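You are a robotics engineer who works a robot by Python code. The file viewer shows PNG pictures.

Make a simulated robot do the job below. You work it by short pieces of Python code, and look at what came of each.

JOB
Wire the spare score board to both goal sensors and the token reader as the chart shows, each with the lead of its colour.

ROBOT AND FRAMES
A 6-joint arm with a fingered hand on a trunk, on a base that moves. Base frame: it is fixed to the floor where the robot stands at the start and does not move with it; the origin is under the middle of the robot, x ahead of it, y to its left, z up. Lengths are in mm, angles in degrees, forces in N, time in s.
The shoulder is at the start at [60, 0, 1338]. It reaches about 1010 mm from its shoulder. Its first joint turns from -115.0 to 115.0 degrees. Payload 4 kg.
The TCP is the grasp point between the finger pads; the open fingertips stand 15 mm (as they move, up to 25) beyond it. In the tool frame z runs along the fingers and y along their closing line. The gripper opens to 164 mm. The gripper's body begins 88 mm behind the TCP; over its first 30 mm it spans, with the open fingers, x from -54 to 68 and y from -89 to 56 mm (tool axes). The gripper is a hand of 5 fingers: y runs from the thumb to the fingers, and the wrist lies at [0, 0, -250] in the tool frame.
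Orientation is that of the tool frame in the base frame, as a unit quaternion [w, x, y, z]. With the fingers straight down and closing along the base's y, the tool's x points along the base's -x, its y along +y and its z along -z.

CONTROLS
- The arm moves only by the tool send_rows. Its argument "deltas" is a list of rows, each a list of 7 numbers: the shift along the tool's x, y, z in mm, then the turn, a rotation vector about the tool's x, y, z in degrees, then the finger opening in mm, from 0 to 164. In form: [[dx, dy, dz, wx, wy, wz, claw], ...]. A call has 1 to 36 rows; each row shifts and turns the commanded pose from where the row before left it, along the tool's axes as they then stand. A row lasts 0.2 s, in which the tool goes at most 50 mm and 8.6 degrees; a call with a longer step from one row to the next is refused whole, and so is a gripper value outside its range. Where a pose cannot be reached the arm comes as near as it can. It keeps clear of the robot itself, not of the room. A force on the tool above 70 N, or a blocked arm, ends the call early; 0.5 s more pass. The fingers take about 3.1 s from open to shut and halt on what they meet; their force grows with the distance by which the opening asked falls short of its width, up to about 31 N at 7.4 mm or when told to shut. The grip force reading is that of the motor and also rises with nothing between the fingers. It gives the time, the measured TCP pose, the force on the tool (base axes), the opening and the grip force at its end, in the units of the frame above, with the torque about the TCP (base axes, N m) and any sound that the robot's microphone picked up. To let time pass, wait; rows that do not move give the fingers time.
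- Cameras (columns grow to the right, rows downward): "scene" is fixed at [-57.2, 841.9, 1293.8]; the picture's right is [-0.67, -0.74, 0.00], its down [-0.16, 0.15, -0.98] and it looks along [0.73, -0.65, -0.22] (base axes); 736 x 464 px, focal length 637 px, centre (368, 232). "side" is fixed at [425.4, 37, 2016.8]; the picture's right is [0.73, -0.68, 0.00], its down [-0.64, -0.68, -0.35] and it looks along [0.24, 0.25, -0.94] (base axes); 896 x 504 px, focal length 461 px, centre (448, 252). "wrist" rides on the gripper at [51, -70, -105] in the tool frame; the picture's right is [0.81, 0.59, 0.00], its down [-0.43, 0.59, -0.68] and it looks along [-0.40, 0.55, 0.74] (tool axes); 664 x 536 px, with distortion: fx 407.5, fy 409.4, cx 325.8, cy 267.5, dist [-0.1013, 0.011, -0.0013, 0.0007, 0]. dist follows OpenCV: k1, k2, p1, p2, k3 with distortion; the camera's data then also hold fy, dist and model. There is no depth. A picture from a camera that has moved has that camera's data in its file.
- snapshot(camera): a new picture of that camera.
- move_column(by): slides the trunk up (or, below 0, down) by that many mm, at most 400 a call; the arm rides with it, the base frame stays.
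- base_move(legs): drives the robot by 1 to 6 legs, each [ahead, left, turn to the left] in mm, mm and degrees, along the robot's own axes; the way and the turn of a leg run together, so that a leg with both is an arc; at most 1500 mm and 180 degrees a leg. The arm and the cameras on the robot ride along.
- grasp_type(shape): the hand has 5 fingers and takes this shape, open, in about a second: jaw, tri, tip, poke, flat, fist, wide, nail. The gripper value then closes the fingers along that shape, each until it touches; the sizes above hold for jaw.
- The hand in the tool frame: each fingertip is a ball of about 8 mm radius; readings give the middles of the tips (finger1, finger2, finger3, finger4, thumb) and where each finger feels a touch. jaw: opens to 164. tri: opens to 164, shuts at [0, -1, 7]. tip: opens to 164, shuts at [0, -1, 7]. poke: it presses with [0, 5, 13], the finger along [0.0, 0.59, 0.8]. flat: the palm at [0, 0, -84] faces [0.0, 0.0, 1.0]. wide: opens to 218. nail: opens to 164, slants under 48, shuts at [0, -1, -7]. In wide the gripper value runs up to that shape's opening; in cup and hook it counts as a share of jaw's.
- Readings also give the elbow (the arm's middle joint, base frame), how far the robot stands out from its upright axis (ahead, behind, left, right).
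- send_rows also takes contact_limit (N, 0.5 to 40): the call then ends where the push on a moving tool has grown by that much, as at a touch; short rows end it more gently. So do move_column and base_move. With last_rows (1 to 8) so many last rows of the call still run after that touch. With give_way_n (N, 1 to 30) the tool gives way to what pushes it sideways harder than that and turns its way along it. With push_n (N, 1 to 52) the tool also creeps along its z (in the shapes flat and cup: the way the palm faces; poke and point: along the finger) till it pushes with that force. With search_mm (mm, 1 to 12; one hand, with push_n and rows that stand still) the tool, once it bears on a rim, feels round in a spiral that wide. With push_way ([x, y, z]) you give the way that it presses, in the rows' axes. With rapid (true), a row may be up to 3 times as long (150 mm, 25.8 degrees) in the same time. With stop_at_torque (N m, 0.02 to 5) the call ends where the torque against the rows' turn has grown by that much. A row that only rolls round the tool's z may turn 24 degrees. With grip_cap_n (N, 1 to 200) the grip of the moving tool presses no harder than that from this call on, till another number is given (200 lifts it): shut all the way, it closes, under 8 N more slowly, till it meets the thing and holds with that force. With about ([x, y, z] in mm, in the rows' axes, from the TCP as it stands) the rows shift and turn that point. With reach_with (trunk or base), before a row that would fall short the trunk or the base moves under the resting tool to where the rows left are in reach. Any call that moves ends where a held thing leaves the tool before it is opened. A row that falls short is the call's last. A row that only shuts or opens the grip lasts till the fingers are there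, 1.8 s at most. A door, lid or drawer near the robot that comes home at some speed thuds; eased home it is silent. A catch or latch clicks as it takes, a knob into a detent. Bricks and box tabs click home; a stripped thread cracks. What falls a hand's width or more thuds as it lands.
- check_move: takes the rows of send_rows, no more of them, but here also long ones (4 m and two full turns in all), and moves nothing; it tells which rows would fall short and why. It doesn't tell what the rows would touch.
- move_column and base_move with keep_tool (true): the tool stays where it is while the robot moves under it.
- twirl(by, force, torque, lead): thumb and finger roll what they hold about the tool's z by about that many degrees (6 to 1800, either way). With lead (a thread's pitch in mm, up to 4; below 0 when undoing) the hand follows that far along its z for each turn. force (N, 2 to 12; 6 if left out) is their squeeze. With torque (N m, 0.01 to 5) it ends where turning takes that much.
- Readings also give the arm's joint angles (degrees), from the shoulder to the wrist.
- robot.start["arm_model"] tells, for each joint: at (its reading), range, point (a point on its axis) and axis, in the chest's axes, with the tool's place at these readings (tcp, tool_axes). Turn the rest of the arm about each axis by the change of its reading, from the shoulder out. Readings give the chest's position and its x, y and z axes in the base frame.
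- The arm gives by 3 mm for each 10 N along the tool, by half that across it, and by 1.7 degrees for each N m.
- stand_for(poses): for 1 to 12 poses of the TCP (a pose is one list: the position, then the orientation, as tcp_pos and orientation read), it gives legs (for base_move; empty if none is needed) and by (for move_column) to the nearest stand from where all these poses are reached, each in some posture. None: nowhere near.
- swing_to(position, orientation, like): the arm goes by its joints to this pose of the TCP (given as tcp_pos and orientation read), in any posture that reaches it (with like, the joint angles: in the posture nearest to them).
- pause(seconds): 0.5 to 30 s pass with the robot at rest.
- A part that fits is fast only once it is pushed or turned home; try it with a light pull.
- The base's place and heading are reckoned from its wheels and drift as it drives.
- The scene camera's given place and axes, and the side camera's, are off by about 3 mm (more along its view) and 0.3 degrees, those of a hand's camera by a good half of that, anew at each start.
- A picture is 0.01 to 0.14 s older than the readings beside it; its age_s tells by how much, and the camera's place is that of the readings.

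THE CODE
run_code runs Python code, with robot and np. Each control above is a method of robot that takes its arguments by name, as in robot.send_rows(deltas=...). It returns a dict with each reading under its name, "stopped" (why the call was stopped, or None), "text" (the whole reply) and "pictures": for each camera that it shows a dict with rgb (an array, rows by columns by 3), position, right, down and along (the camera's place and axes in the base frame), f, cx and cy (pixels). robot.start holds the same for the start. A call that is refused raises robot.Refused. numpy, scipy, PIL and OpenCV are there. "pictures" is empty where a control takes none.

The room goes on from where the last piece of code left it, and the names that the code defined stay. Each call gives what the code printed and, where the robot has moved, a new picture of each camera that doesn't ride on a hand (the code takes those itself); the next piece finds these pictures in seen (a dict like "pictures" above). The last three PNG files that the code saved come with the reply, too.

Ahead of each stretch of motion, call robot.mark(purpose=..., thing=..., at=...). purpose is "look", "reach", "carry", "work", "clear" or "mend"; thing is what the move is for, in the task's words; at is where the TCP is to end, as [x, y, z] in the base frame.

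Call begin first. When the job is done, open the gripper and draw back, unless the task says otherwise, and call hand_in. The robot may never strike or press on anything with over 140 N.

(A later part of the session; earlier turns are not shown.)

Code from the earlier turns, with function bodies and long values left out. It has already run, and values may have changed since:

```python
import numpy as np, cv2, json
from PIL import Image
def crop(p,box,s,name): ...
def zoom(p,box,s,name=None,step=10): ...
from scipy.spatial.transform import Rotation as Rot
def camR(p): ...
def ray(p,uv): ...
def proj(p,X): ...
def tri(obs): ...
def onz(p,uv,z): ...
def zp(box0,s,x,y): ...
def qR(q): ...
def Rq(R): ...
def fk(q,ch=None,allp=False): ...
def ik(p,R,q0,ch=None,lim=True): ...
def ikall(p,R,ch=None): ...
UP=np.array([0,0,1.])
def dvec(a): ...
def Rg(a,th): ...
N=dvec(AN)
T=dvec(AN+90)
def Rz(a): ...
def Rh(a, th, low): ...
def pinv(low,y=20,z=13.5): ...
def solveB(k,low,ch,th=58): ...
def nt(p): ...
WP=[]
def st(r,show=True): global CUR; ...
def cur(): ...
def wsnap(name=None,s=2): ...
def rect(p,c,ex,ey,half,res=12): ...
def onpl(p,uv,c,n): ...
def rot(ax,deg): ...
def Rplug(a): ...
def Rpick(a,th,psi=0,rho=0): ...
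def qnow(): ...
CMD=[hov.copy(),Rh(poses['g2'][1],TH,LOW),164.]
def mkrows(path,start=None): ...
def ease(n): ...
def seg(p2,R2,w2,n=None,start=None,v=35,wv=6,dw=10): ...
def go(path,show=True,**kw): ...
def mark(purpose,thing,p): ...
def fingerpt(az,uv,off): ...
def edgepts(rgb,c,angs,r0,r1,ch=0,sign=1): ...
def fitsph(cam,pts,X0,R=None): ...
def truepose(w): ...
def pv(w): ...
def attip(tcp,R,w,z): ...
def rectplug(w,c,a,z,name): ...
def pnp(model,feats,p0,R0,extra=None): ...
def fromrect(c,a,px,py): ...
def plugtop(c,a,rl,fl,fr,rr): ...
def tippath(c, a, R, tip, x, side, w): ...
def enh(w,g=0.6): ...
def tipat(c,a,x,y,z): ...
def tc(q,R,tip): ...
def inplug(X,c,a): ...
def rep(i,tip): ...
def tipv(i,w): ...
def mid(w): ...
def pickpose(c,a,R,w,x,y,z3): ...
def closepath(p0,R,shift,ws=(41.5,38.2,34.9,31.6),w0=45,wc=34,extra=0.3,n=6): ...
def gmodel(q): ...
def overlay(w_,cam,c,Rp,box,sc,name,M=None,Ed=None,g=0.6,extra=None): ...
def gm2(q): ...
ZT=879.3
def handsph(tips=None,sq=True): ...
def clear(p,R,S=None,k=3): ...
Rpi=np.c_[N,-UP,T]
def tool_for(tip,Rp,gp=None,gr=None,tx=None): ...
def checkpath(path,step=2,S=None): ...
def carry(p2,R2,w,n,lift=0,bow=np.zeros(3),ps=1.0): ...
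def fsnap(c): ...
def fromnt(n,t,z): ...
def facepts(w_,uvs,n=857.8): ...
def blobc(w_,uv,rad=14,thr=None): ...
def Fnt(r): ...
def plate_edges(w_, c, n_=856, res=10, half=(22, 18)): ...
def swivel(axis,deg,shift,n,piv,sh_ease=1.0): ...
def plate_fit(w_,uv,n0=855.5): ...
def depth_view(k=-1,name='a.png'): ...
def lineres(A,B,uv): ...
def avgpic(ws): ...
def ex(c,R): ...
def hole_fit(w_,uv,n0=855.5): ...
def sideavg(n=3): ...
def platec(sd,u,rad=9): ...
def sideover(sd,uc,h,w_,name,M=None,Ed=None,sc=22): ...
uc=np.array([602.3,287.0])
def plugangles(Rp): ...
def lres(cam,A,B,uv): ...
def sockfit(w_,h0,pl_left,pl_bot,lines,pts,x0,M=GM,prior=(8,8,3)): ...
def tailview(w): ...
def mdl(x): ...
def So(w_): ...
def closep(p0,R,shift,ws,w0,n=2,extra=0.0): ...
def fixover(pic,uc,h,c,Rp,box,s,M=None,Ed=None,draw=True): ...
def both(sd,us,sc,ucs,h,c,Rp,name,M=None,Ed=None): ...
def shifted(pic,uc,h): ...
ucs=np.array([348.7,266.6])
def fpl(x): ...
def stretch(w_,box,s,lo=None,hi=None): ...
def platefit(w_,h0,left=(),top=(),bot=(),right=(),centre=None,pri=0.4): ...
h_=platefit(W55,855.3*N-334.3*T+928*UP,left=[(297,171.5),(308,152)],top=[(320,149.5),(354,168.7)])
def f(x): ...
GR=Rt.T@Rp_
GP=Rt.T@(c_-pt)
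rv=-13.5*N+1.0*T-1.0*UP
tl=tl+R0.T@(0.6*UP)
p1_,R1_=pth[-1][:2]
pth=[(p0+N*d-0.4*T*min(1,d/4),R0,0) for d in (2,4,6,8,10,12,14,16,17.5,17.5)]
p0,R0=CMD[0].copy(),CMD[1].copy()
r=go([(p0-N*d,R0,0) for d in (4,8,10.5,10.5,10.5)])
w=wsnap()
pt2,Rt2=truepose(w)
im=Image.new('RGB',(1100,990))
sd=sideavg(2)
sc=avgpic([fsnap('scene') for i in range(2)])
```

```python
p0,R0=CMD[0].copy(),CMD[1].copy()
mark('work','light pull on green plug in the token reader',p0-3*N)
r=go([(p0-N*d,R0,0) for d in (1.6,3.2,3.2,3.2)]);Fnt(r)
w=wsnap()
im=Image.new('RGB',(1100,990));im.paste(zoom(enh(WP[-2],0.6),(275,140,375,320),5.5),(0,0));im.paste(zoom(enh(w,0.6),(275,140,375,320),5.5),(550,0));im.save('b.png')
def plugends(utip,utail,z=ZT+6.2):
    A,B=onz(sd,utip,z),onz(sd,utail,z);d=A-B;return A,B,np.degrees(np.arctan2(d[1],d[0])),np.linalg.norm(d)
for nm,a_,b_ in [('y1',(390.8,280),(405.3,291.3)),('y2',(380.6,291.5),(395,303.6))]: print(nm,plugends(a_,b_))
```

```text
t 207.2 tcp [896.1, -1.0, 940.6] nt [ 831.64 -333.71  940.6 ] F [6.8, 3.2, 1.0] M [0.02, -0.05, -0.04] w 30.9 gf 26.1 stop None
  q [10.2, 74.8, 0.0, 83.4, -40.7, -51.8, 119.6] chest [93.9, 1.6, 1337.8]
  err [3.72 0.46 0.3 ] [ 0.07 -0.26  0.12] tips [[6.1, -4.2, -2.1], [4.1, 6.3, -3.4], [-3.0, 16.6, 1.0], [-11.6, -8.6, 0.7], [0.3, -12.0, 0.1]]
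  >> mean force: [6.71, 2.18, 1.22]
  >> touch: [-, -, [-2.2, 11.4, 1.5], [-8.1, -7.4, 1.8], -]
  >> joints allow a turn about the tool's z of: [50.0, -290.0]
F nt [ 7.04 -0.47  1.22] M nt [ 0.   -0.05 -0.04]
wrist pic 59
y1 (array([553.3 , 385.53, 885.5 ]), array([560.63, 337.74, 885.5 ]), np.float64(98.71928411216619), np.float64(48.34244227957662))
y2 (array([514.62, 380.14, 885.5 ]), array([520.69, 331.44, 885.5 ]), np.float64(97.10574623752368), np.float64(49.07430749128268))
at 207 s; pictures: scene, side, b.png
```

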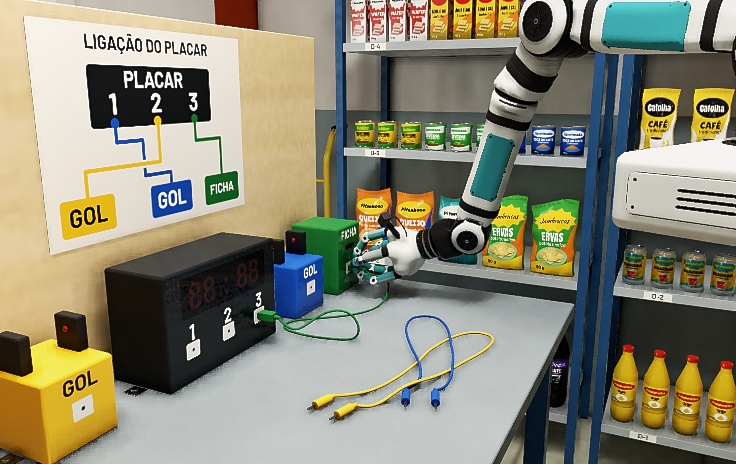

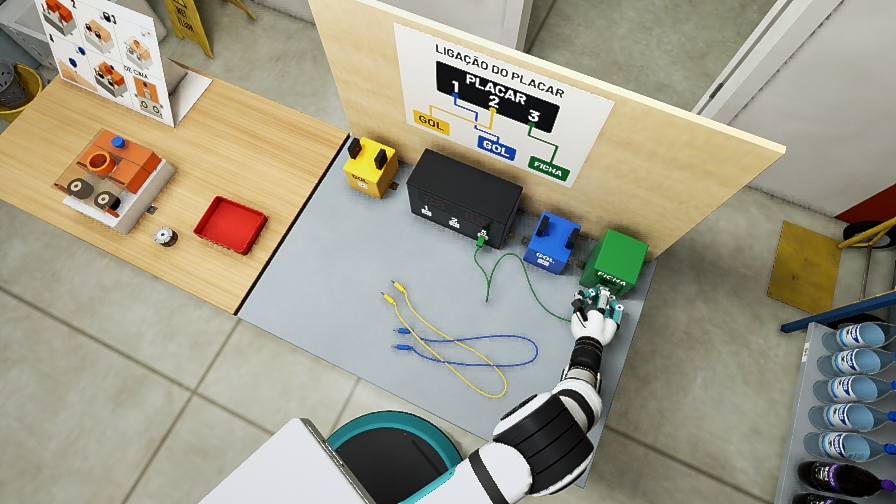

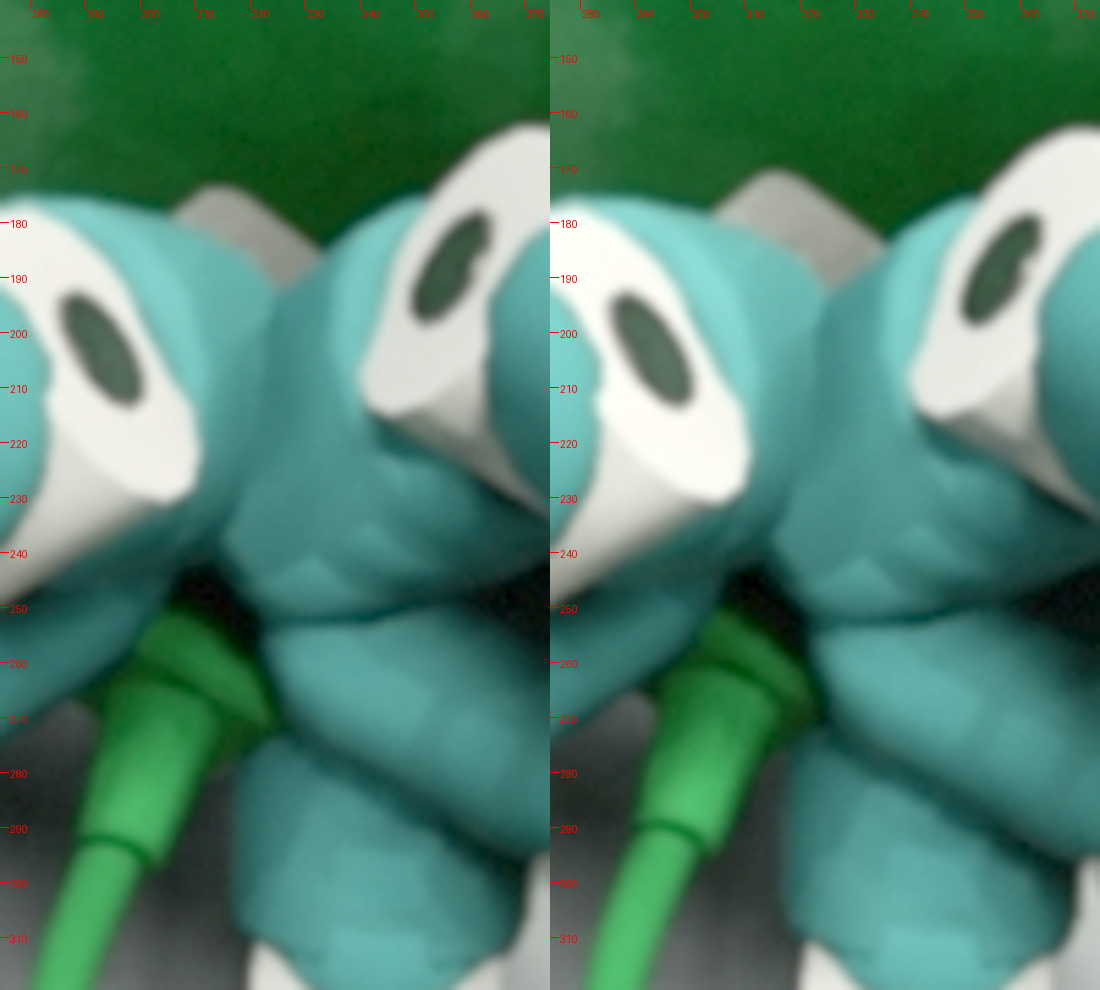

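```python
p0,R0=CMD[0].copy(),CMD[1].copy()
def release(p0,R0,ws=(36,38,40,43,45,45,45,45)):
    back=-R0[:,2]
    return [(p0+back*d+UP*h,R0,w_) for (d,h),w_ in zip([(-2,0),(-1,0),(2,0.5),(7,2),(15,5),(25,10),(35,17),(43,25)],ws)]
rel=release(p0,R0)
y1c=np.array([562.2,362.1,ZT+6.2]);y1a=97.4
R1=Rpick(y1a,47,0,-3);p1=pickpose(y1c,y1a,R1,44,-8,0,9)
print(clear(p1,R1,So(44),5),[inplug(p1+R1@tipv(i,44),y1c,y1a).round(1).tolist() for i in (2,3)])
sv=list(CMD);CMD[:]=list(rel[-1])
print(np.degrees(Rot.from_matrix(CMD[1].T@R1).magnitude()))
pth=carry(p1+20*UP,R1,44,20,lift=55,bow=-45*N)
CMD[:]=sv
checkpath(rel+pth,2,So(45))
```

```text
[(0.6, 'dj2', 'table'), (1.0, 'tip2', 'table'), (2.8, 'tip3', 'table'), (3.5, 'dj3', 'table'), (11.3, 'mj2', 'table')] [[-8.0, -17.6, 9.0], [-8.0, 17.6, 10.8]]
76.1087355386392
max step 38.8 6.1
0 [ 830. -333.  940.] [ 10.  75.  84. -41. -52. 119.] 0.0 [(1.9, 'tip0', 'green'), (8.3, 'tip1', 'green')]
2 [ 826. -333.  942.] [ 10.  75.  84. -41. -52. 119.] 0.0 [(5.7, 'tip0', 'green'), (12.0, 'tip1', 'green')]
4 [ 814. -333.  951.] [ 11.  72.  88. -41. -53. 118.] 0.0 [(17.8, 'tip0', 'green'), (24.1, 'tip1', 'green')]
6 [ 795. -333.  970.] [ 12.  68.  93. -41. -54. 118.] 0.0 [(36.5, 'tip0', 'green'), (42.8, 'tip1', 'green')]
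8 [ 782. -324.  983.] [ 13.  65.  97. -43. -55. 117.] 0.0 [(49.3, 'tip0', 'green'), (55.0, 'tip1', 'green')]
10 [ 768. -300.  990.] [ 12.  63. 101. -46. -56. 116.] 0.0 [(63.1, 'tip0', 'green'), (67.1, 'tip1', 'green')]
12 [ 747. -262.  999.] [ 12.  59. 107. -51. -56. 116.] 0.0 [(78.2, 'dj3', 'table'), (79.3, 'mj3', 'table')]
14 [ 719. -207. 1009.] [ 10.  54. 113. -58. -55. 115.] 0.0 [(89.4, 'dj3', 'table'), (92.0, 'mj3', 'table')]
16 [ 690. -138. 1013.] [  6.  51. 118. -65. -54. 115.] 0.0 [(95.6, 'dj3', 'table'), (99.5, 'dj2', 'table')]
18 [ 669.  -65. 1006.] [ -0.  49. 120. -72. -51. 117.] 0.0 [(90.0, 'dj3', 'table'), (93.0, 'dj2', 'table')]
20 [660.   4. 987.] [ -8.  51. 118. -78. -49. 120.] 0.0 [(73.4, 'dj3', 'table'), (74.8, 'dj2', 'table')]
22 [658.  59. 965.] [-14.  54. 113. -84. -47. 125.] 0.0 [(53.5, 'dj2', 'table'), (53.7, 'dj3', 'table')]
24 [658.  97. 948.] [-19.  57. 108. -89. -46. 130.] 0.0 [(36.4, 'dj2', 'table'), (36.9, 'tip2', 'table')]
26 [658. 121. 936.] [-22.  60. 104. -92. -46. 134.] 0.0 [(24.9, 'dj2', 'table'), (25.3, 'tip2', 'table')]
27 [659. 131. 932.] [-23.  61. 103. -94. -46. 135.] 0.0 [(20.3, 'dj2', 'table'), (20.7, 'tip2', 'table')]
every row is in reach
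fingertips at the last pose, as now bent (base frame): [[561.0, 367.0, 937.0], [570.0, 364.0, 934.0], [577.0, 361.0, 924.0], [551.0, 357.0, 925.0], [551.0, 365.0, 934.0]]
at 209 s; pictures: scene, side
```

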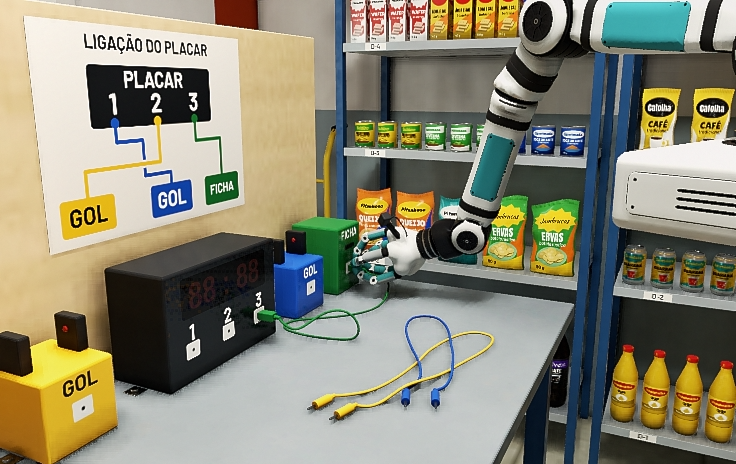

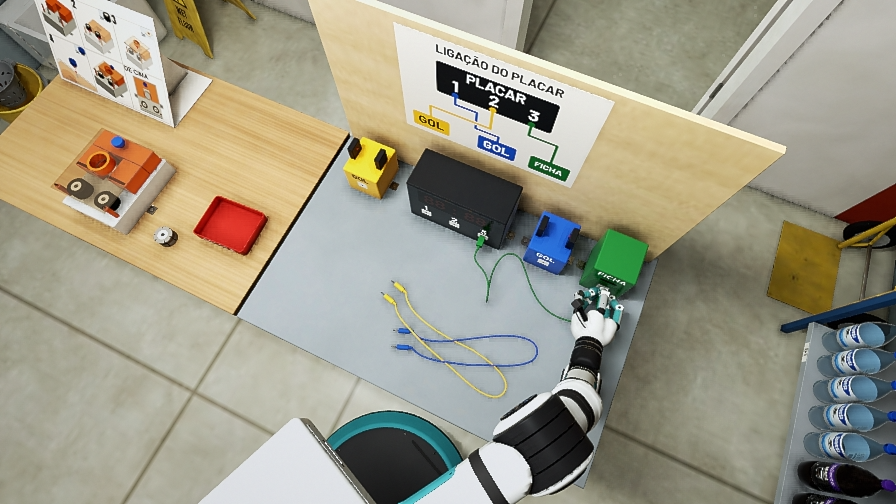

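```python
mark('clear','green lead plug in the token reader',rel[-1][0])
r=go(rel)
w=wsnap('w1.png',1.5)
CMD[0]=(cur()[0]+truepose(w)[0])/2
pth=carry(p1+20*UP,R1,44,19,lift=50,bow=-45*N)
mark('reach','yellow lead plug',p1)
r=go(pth)
w=wsnap('w.png',1.5)
rectplug(enh(w,0.8),y1c,y1a,ZT+6.2,'a.png')
```

```text
t 211.6 tcp [855.2, -18.8, 980.2] nt [ 787.06 -335.05  980.2 ] F [-0.4, 0.1, 0.7] M [0.01, 0.0, -0.04] w 45.3 gf 0.0 stop None
  q [12.9, 66.3, 0.0, 95.5, -42.1, -54.8, 117.7] chest [92.0, 1.0, 1338.0]
  err [-0.26 -1.63 -0.58] [ 0.04  0.08 -0.1 ] tips [[29.6, -10.5, 6.8], [17.6, 25.5, 7.0], [-18.5, 23.4, 5.0], [-28.8, -9.6, 5.5], [0.1, -30.2, 7.2]]
  >> joints allow a turn about the tool's z of: [50.0, -290.0]
wrist pic 60
t 215.9 tcp [561.9, 366.0, 933.2] nt [657.64 131.15 933.2 ] F [-0.1, 0.0, -0.2] M [-0.01, 0.01, 0.02] w 44.7 gf 0.1 stop None
  q [-22.5, 60.3, 0.0, 102.8, -93.9, -45.8, 135.1] chest [91.8, 1.1, 1337.8]
  err [-0.99  0.13  1.69] [-0.02 -0.22  0.3 ] tips [[27.7, -10.2, 7.2], [18.4, 23.4, 7.0], [-16.4, 23.8, 5.7], [-28.8, -9.6, 5.5], [0.1, -30.2, 7.2]]
  >> joints allow a turn about the tool's z of: [30.0, -300.0]
wrist pic 61
2 28.9 -6.2 -16.3 908.5
2 25 -4.1 -14.1 910.9
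3 30.4 -7.2 18.5 909.3
3 25 -4.3 15.2 912.3
at 216 s; pictures: scene, side, w1.png, w.png, a.png
```

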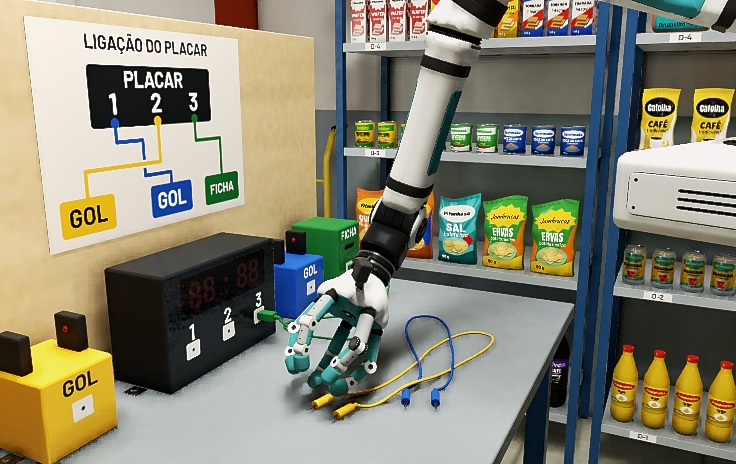

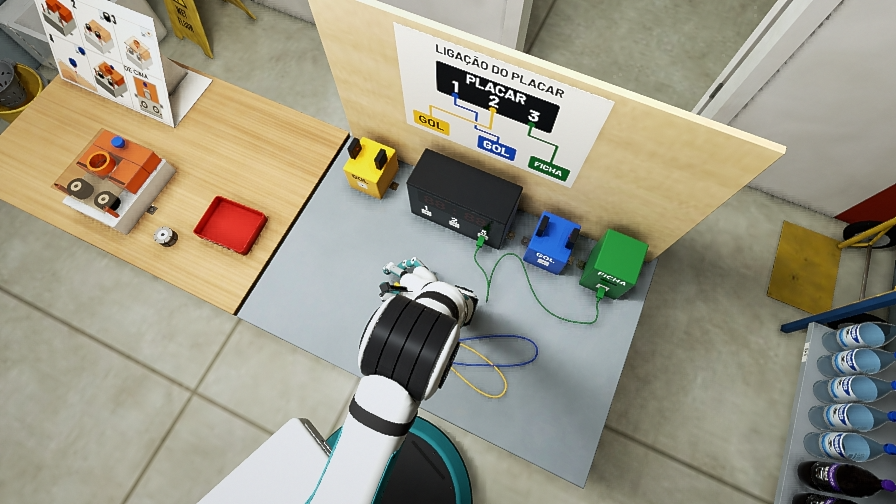

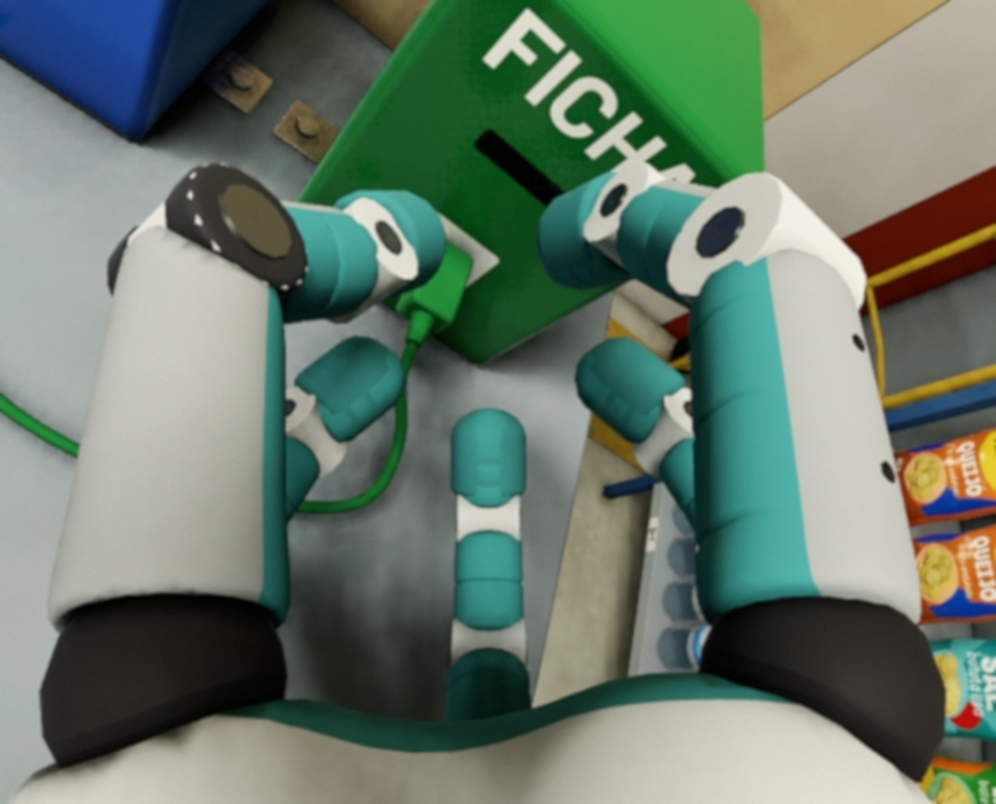

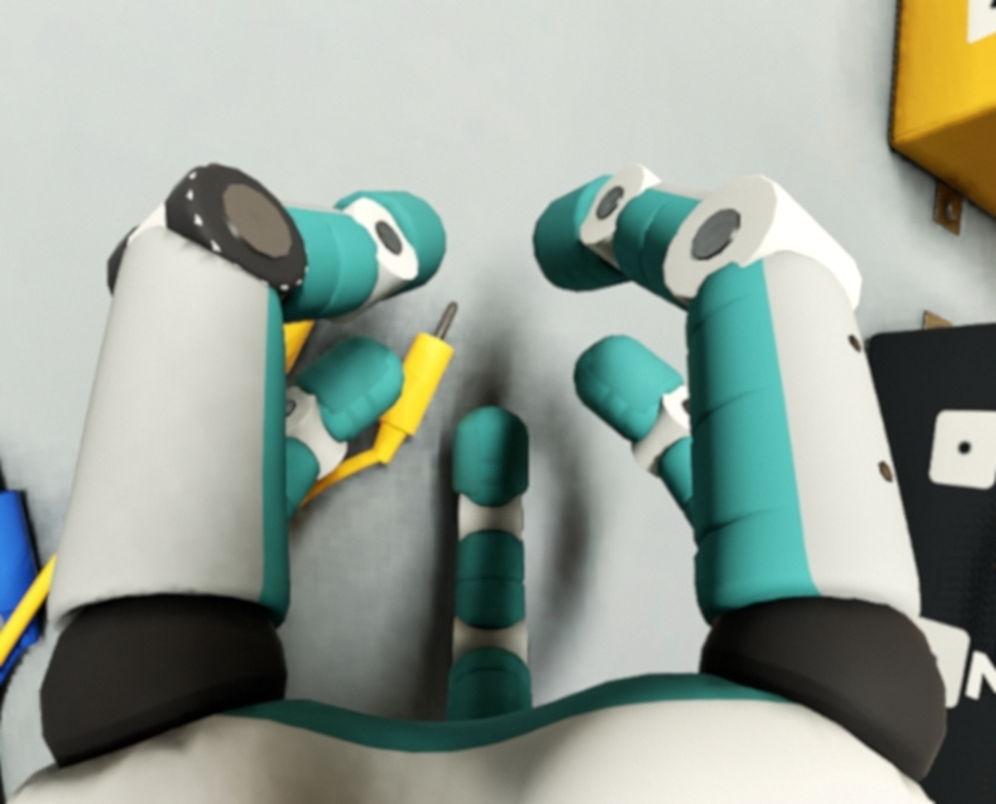

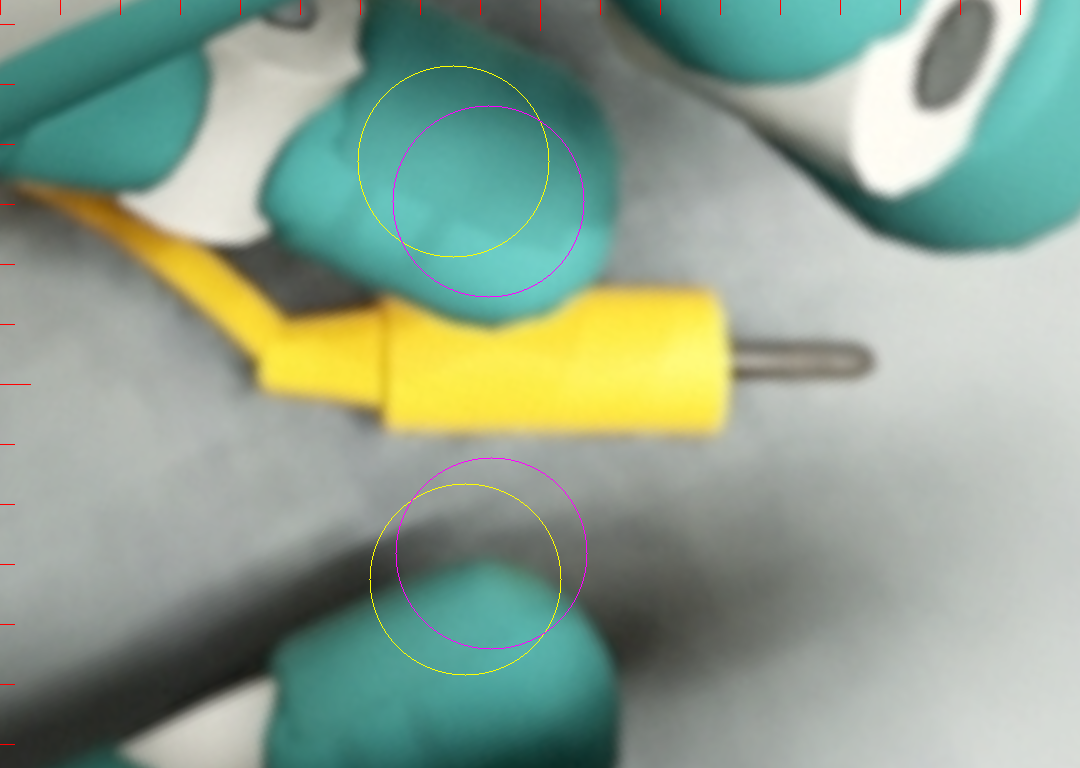

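```python
y1c=y1c+1.4*dvec(y1a)+2.0*dvec(y1a+90)
R1=Rpick(y1a,47,0,-1);p1=pickpose(y1c,y1a,R1,44,-9.5,0,8.5)
CMD[0]=truepose(WP[-1])[0].copy()
pth=seg(p1+3.5*UP,R1,44,n=4)+[(p1+(3.5-0.8*i)*UP,R1,44) for i in range(1,10)]
mark('reach','yellow lead plug',p1)
r=go(pth,contact_limit=1.8)
w=wsnap();print(truepose(w)[0]-p1)
rectplug(enh(w,0.8),y1c,y1a,ZT+6.0,'a.png')
```

```text
t 218.3 tcp [562.3, 364.5, 911.7] nt [657.45 129.61 911.7 ] F [-0.5, 0.2, 1.7] M [-0.03, -0.02, 0.01] w 44.4 gf 0.0 stop stopped in row 9: the force on the tool changed by as much as was asked; the commanded pose now lies on the row's line, as far along as the tool got
  q [-22.5, 63.0, 0.0, 102.2, -90.1, -45.2, 129.4] chest [91.7, 1.1, 1337.8]
  err [ 2.15 -0.92  4.98] [ 0.02 -0.23  0.32] tips [[27.7, -10.2, 7.2], [18.4, 23.4, 7.0], [-16.7, 24.0, 6.5], [-28.8, -9.6, 5.5], [0.1, -30.2, 7.2]]
  >> touch: [-, -, [-23.8, 24.6, 11.8], -, -]
  >> joints allow a turn about the tool's z of: [40.0, -300.0]
  >> stopped in row 9: the force on the tool changed by as much as was asked; the commanded pose now lies on the row's line, as far along as the tool got
wrist pic 62
[ 2.12  0.12 -1.21]
2 29.2 -9.1 -19.5 887.2
2 25 -6.8 -17.0 889.7
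3 30.4 -10.0 15.5 886.9
3 25 -7.0 12.4 890.0
at 218 s; pictures: scene, side, a.png
```

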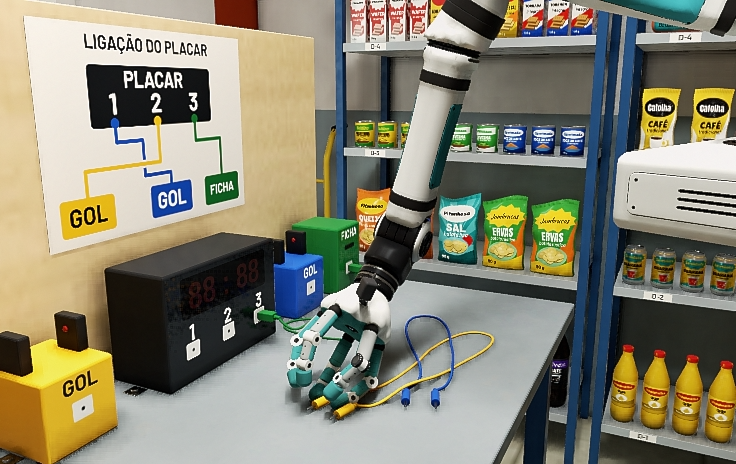

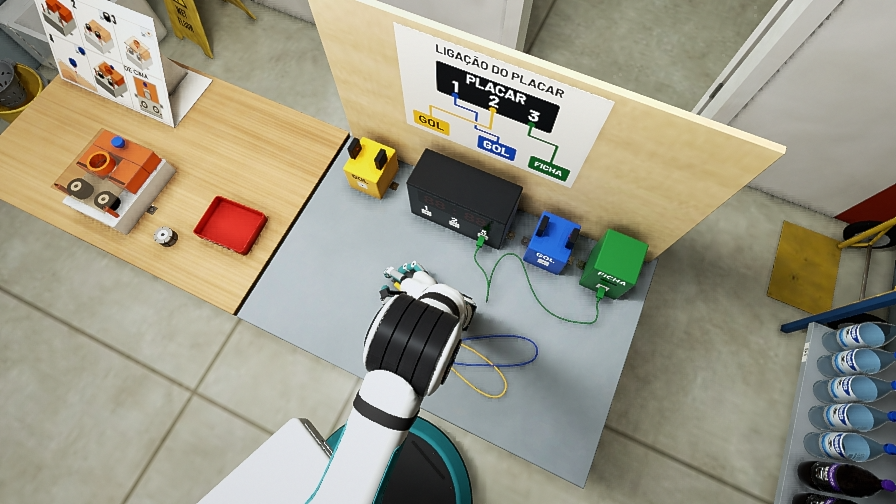

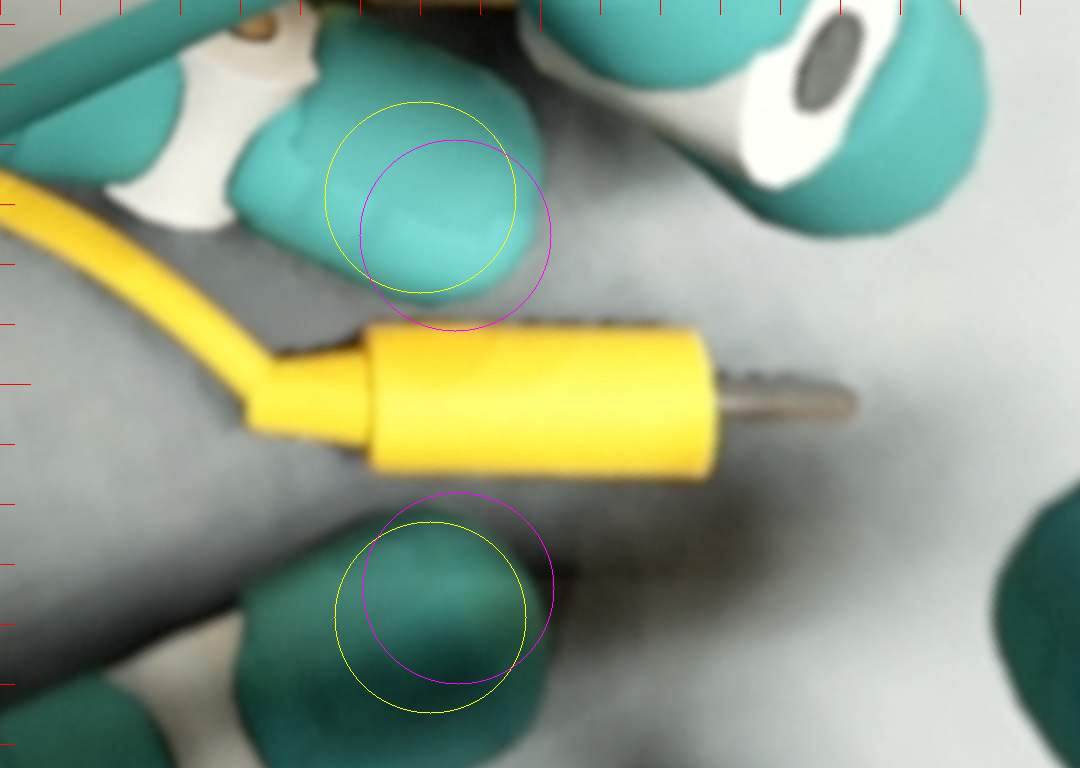

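```python
p0=CMD[0].copy();CMD[1]=R1.copy()
pth=closep(p0+0.9*UP,R1,0.6*dvec(y1a+90),(40.7,37.4,34.1,31),44,n=3)
mark('reach','yellow lead plug',pth[-1][0])
r=go(pth,grip_cap_n=20);Fnt(r)
w=wsnap('w.png',1.5);pt,Rt=truepose(w)
zoom(enh(w,0.7),(255,150,375,320),5.5,'a.png')
sc=avgpic([fsnap('scene') for i in range(2)]);zoom(enh(sc,0.8),(290,365,370,425),13,'c.png')
```

```text
t 221.5 tcp [563.1, 364.4, 909.7] nt [658.16 129.22 909.7 ] F [0.5, 0.2, 5.6] M [0.0, 0.02, -0.01] w 0.0 gf 19.6 stop None
  q [-22.5, 63.3, 0.0, 102.0, -89.9, -45.3, 129.1] chest [91.5, 0.9, 1337.9]
  err [ 1.4  -0.02  0.95] [ 0.06 -0.26  0.39] tips [[9.6, -2.5, 8.3], [0.2, 4.3, 8.9], [-7.6, 8.0, 6.6], [-9.0, -2.7, 6.6], [0.4, -7.2, 7.5]]
  >> mean force: [0.39, 0.11, 2.86]
  >> joints allow a turn about the tool's z of: [40.0, -300.0]
F nt [ 0.4  -0.04  2.86] M nt [ 0.01  0.02 -0.01]
wrist pic 63
at 222 s; pictures: scene, side, w.png, a.png, c.png
```

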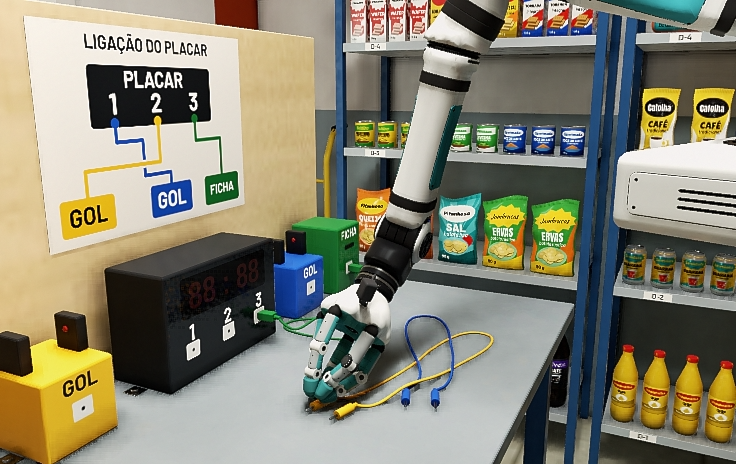

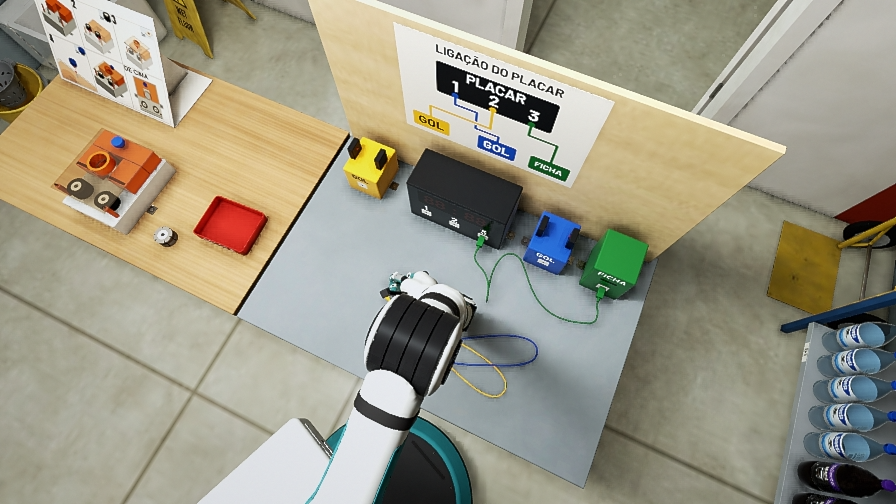

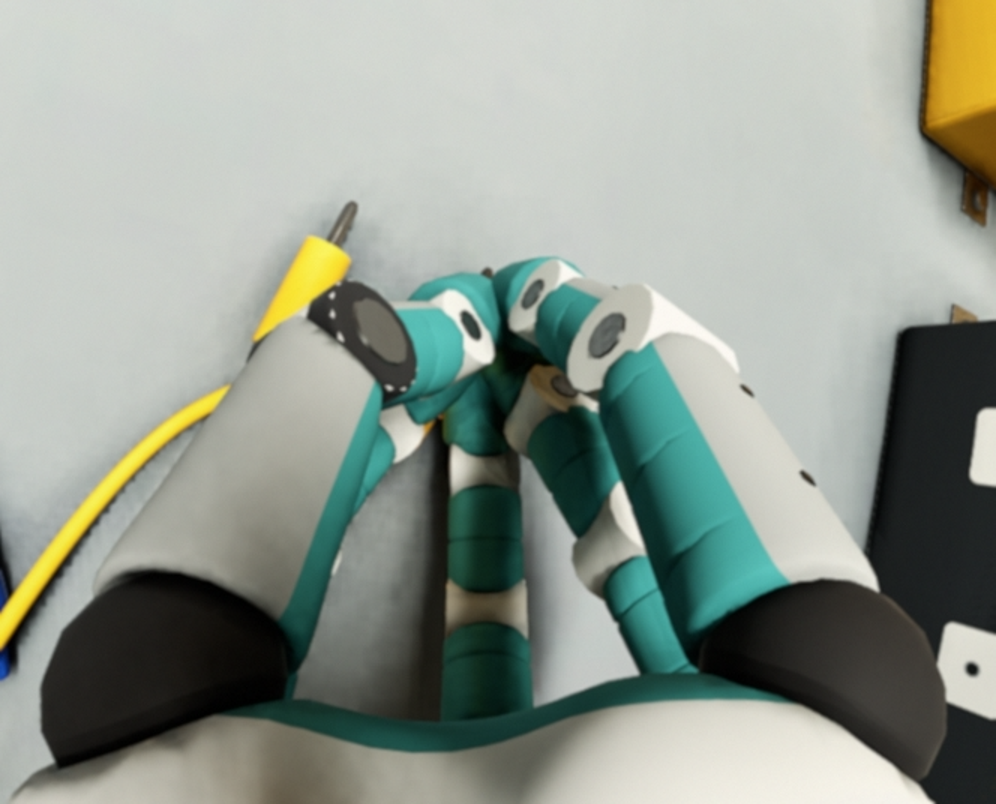

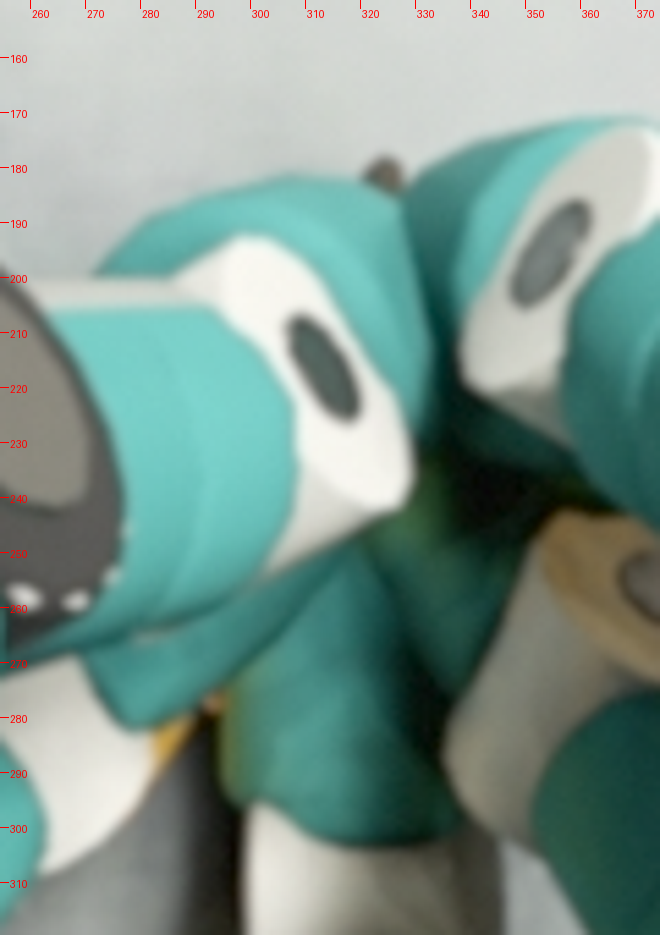

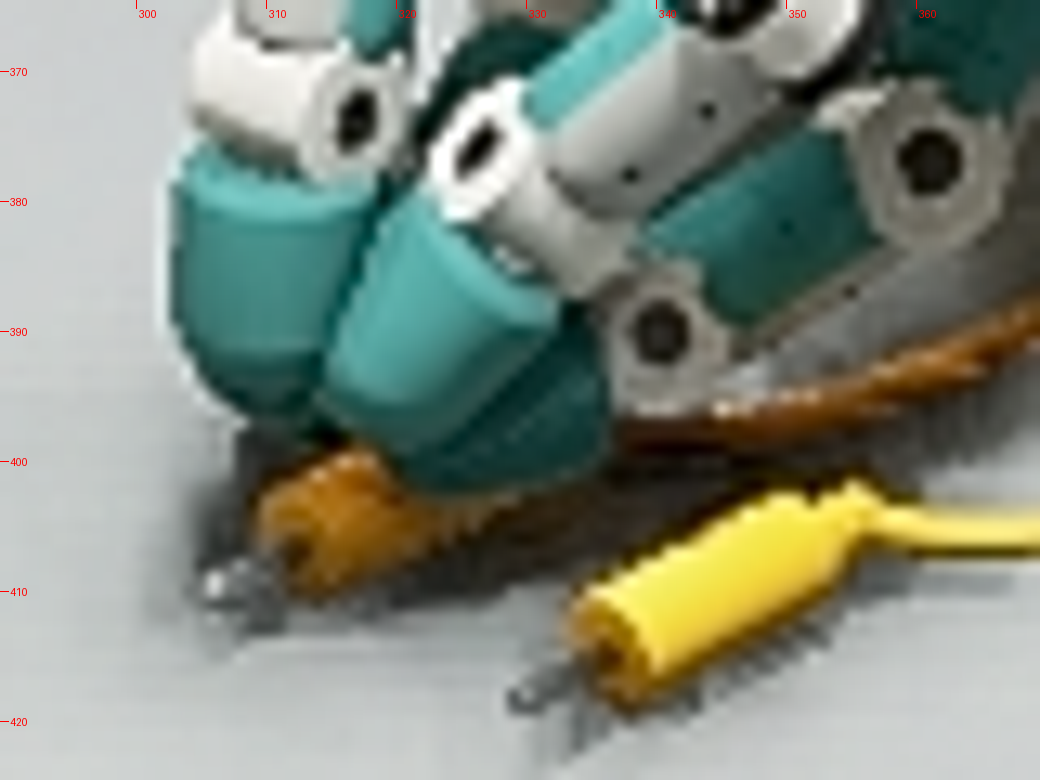

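```python
p0=CMD[0].copy()
pth=[(p0+UP*h+dvec(y1a)*x,R1,w_) for h,x,w_ in [(3,0.5,10),(5.5,1.5,20),(6.5,2.5,30),(6.5,3,40),(6.5,3,44)]]
mark('mend','yellow lead plug',pth[-1][0])
r=go(pth)
w=wsnap();print(truepose(w)[0])
rectplug(enh(w,0.8),y1c,y1a,ZT+6.0,'a.png')
```

```text
t 223.6 tcp [560.4, 366.5, 913.9] nt [656.43 132.18 913.9 ] F [-0.6, 0.0, -0.1] M [0.02, -0.01, -0.02] w 43.0 gf 0.1 stop None
  q [-22.8, 62.5, 0.0, 102.5, -89.9, -45.1, 129.6] chest [91.8, 1.2, 1337.8]
  err [-0.92 -0.9  -1.35] [ 0.02 -0.23  0.32] tips [[28.6, -9.2, 7.1], [18.1, 24.3, 5.9], [-16.9, 24.2, 6.1], [-28.3, -9.2, 7.1], [-0.3, -30.5, 7.1]]
  >> joints allow a turn about the tool's z of: [40.0, -300.0]
wrist pic 64
[560.06 368.44 912.69]
2 29.5 -6.1 -17.8 890.5
2 25 -3.7 -15.2 893.2
3 29.8 -6.5 17.0 890.7
3 25 -3.9 14.2 893.5
at 224 s; pictures: scene, side, a.png
```

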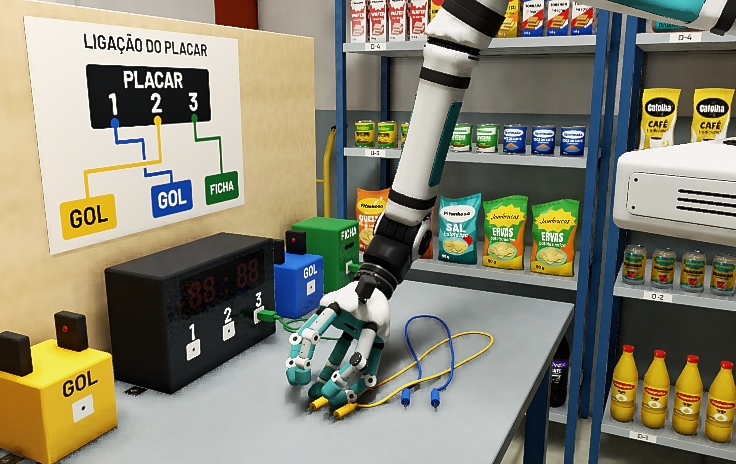

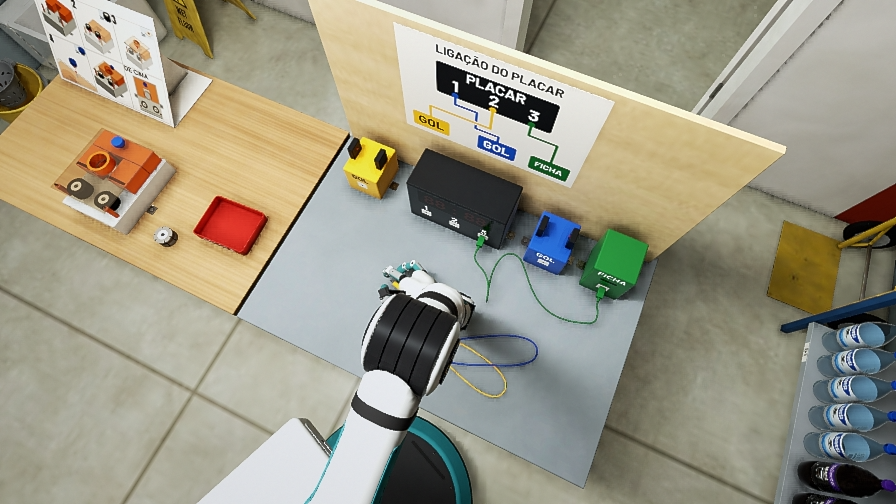

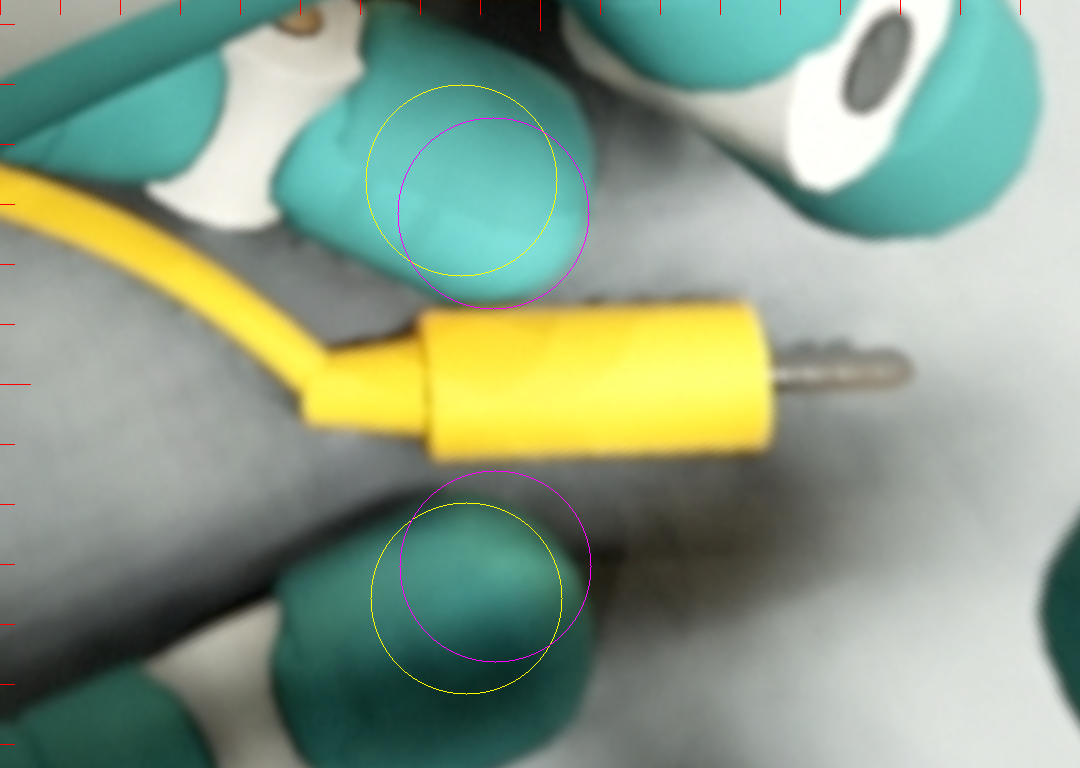

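```python
y1c=y1c+4.9*dvec(y1a)+0.3*dvec(y1a+90)
p0=CMD[0].copy();pd=p0+1.3*dvec(y1a)+0.3*dvec(y1a+90)-2.5*UP
ws=(40.7,37.4,34.1,30.8,27.5,24.2)
dz=lambda w_:(R1@mid(44))[2]-(R1@mid(w_))[2]
pth=[(p0+(pd-p0)*0.6,R1,44),(pd,R1,44)]+[(pd+UP*dz(max(w_-1.6,25)),R1,w_) for w_ in ws]
pth+=[(pth[-1][0],R1,0)]*2
mark('mend','yellow lead plug',pth[-1][0])
r=go(pth,grip_cap_n=8);Fnt(r)
w=wsnap('w.png',1.5);pt,Rt=truepose(w)
print([inplug(pt+Rt@np.array(t_),y1c,y1a).round(1).tolist() for t_ in r['fingertips']])
zoom(enh(w,0.7),(255,150,375,320),5.5,'a.png')
sc=avgpic([fsnap('scene') for i in range(2)]);zoom(enh(sc,0.8),(290,365,370,425),13,'c.png')
```

```text
t 227.5 tcp [559.8, 368.0, 906.5] nt [656.43 133.79 906.5 ] F [-0.6, -1.4, 3.7] M [-0.02, 0.0, 0.01] w 0.1 gf 8.0 stop None
  q [-23.0, 63.5, 0.0, 101.8, -89.4, -45.0, 129.2] chest [91.5, 0.8, 1337.8]
  err [-1.05 -0.65 -0.63] [ 0.05 -0.19  0.24] tips [[10.8, -5.0, 8.6], [5.9, 6.4, 11.1], [-3.8, 10.6, 10.8], [-11.0, -4.8, 10.2], [-0.1, -6.5, 7.5]]
  >> mean force: [0.52, -1.64, 5.0]
  >> joints allow a turn about the tool's z of: [40.0, -300.0]
F nt [-0.13 -1.72  5.  ] M nt [-0.02  0.01  0.01]
wrist pic 65
[[14.7, 0.7, 30.4], [11.0, -8.6, 22.6], [3.6, -9.6, 15.1], [1.6, 7.3, 14.2], [7.1, 5.5, 23.9]]
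at 229 s; pictures: scene, side, w.png, a.png, c.png
```

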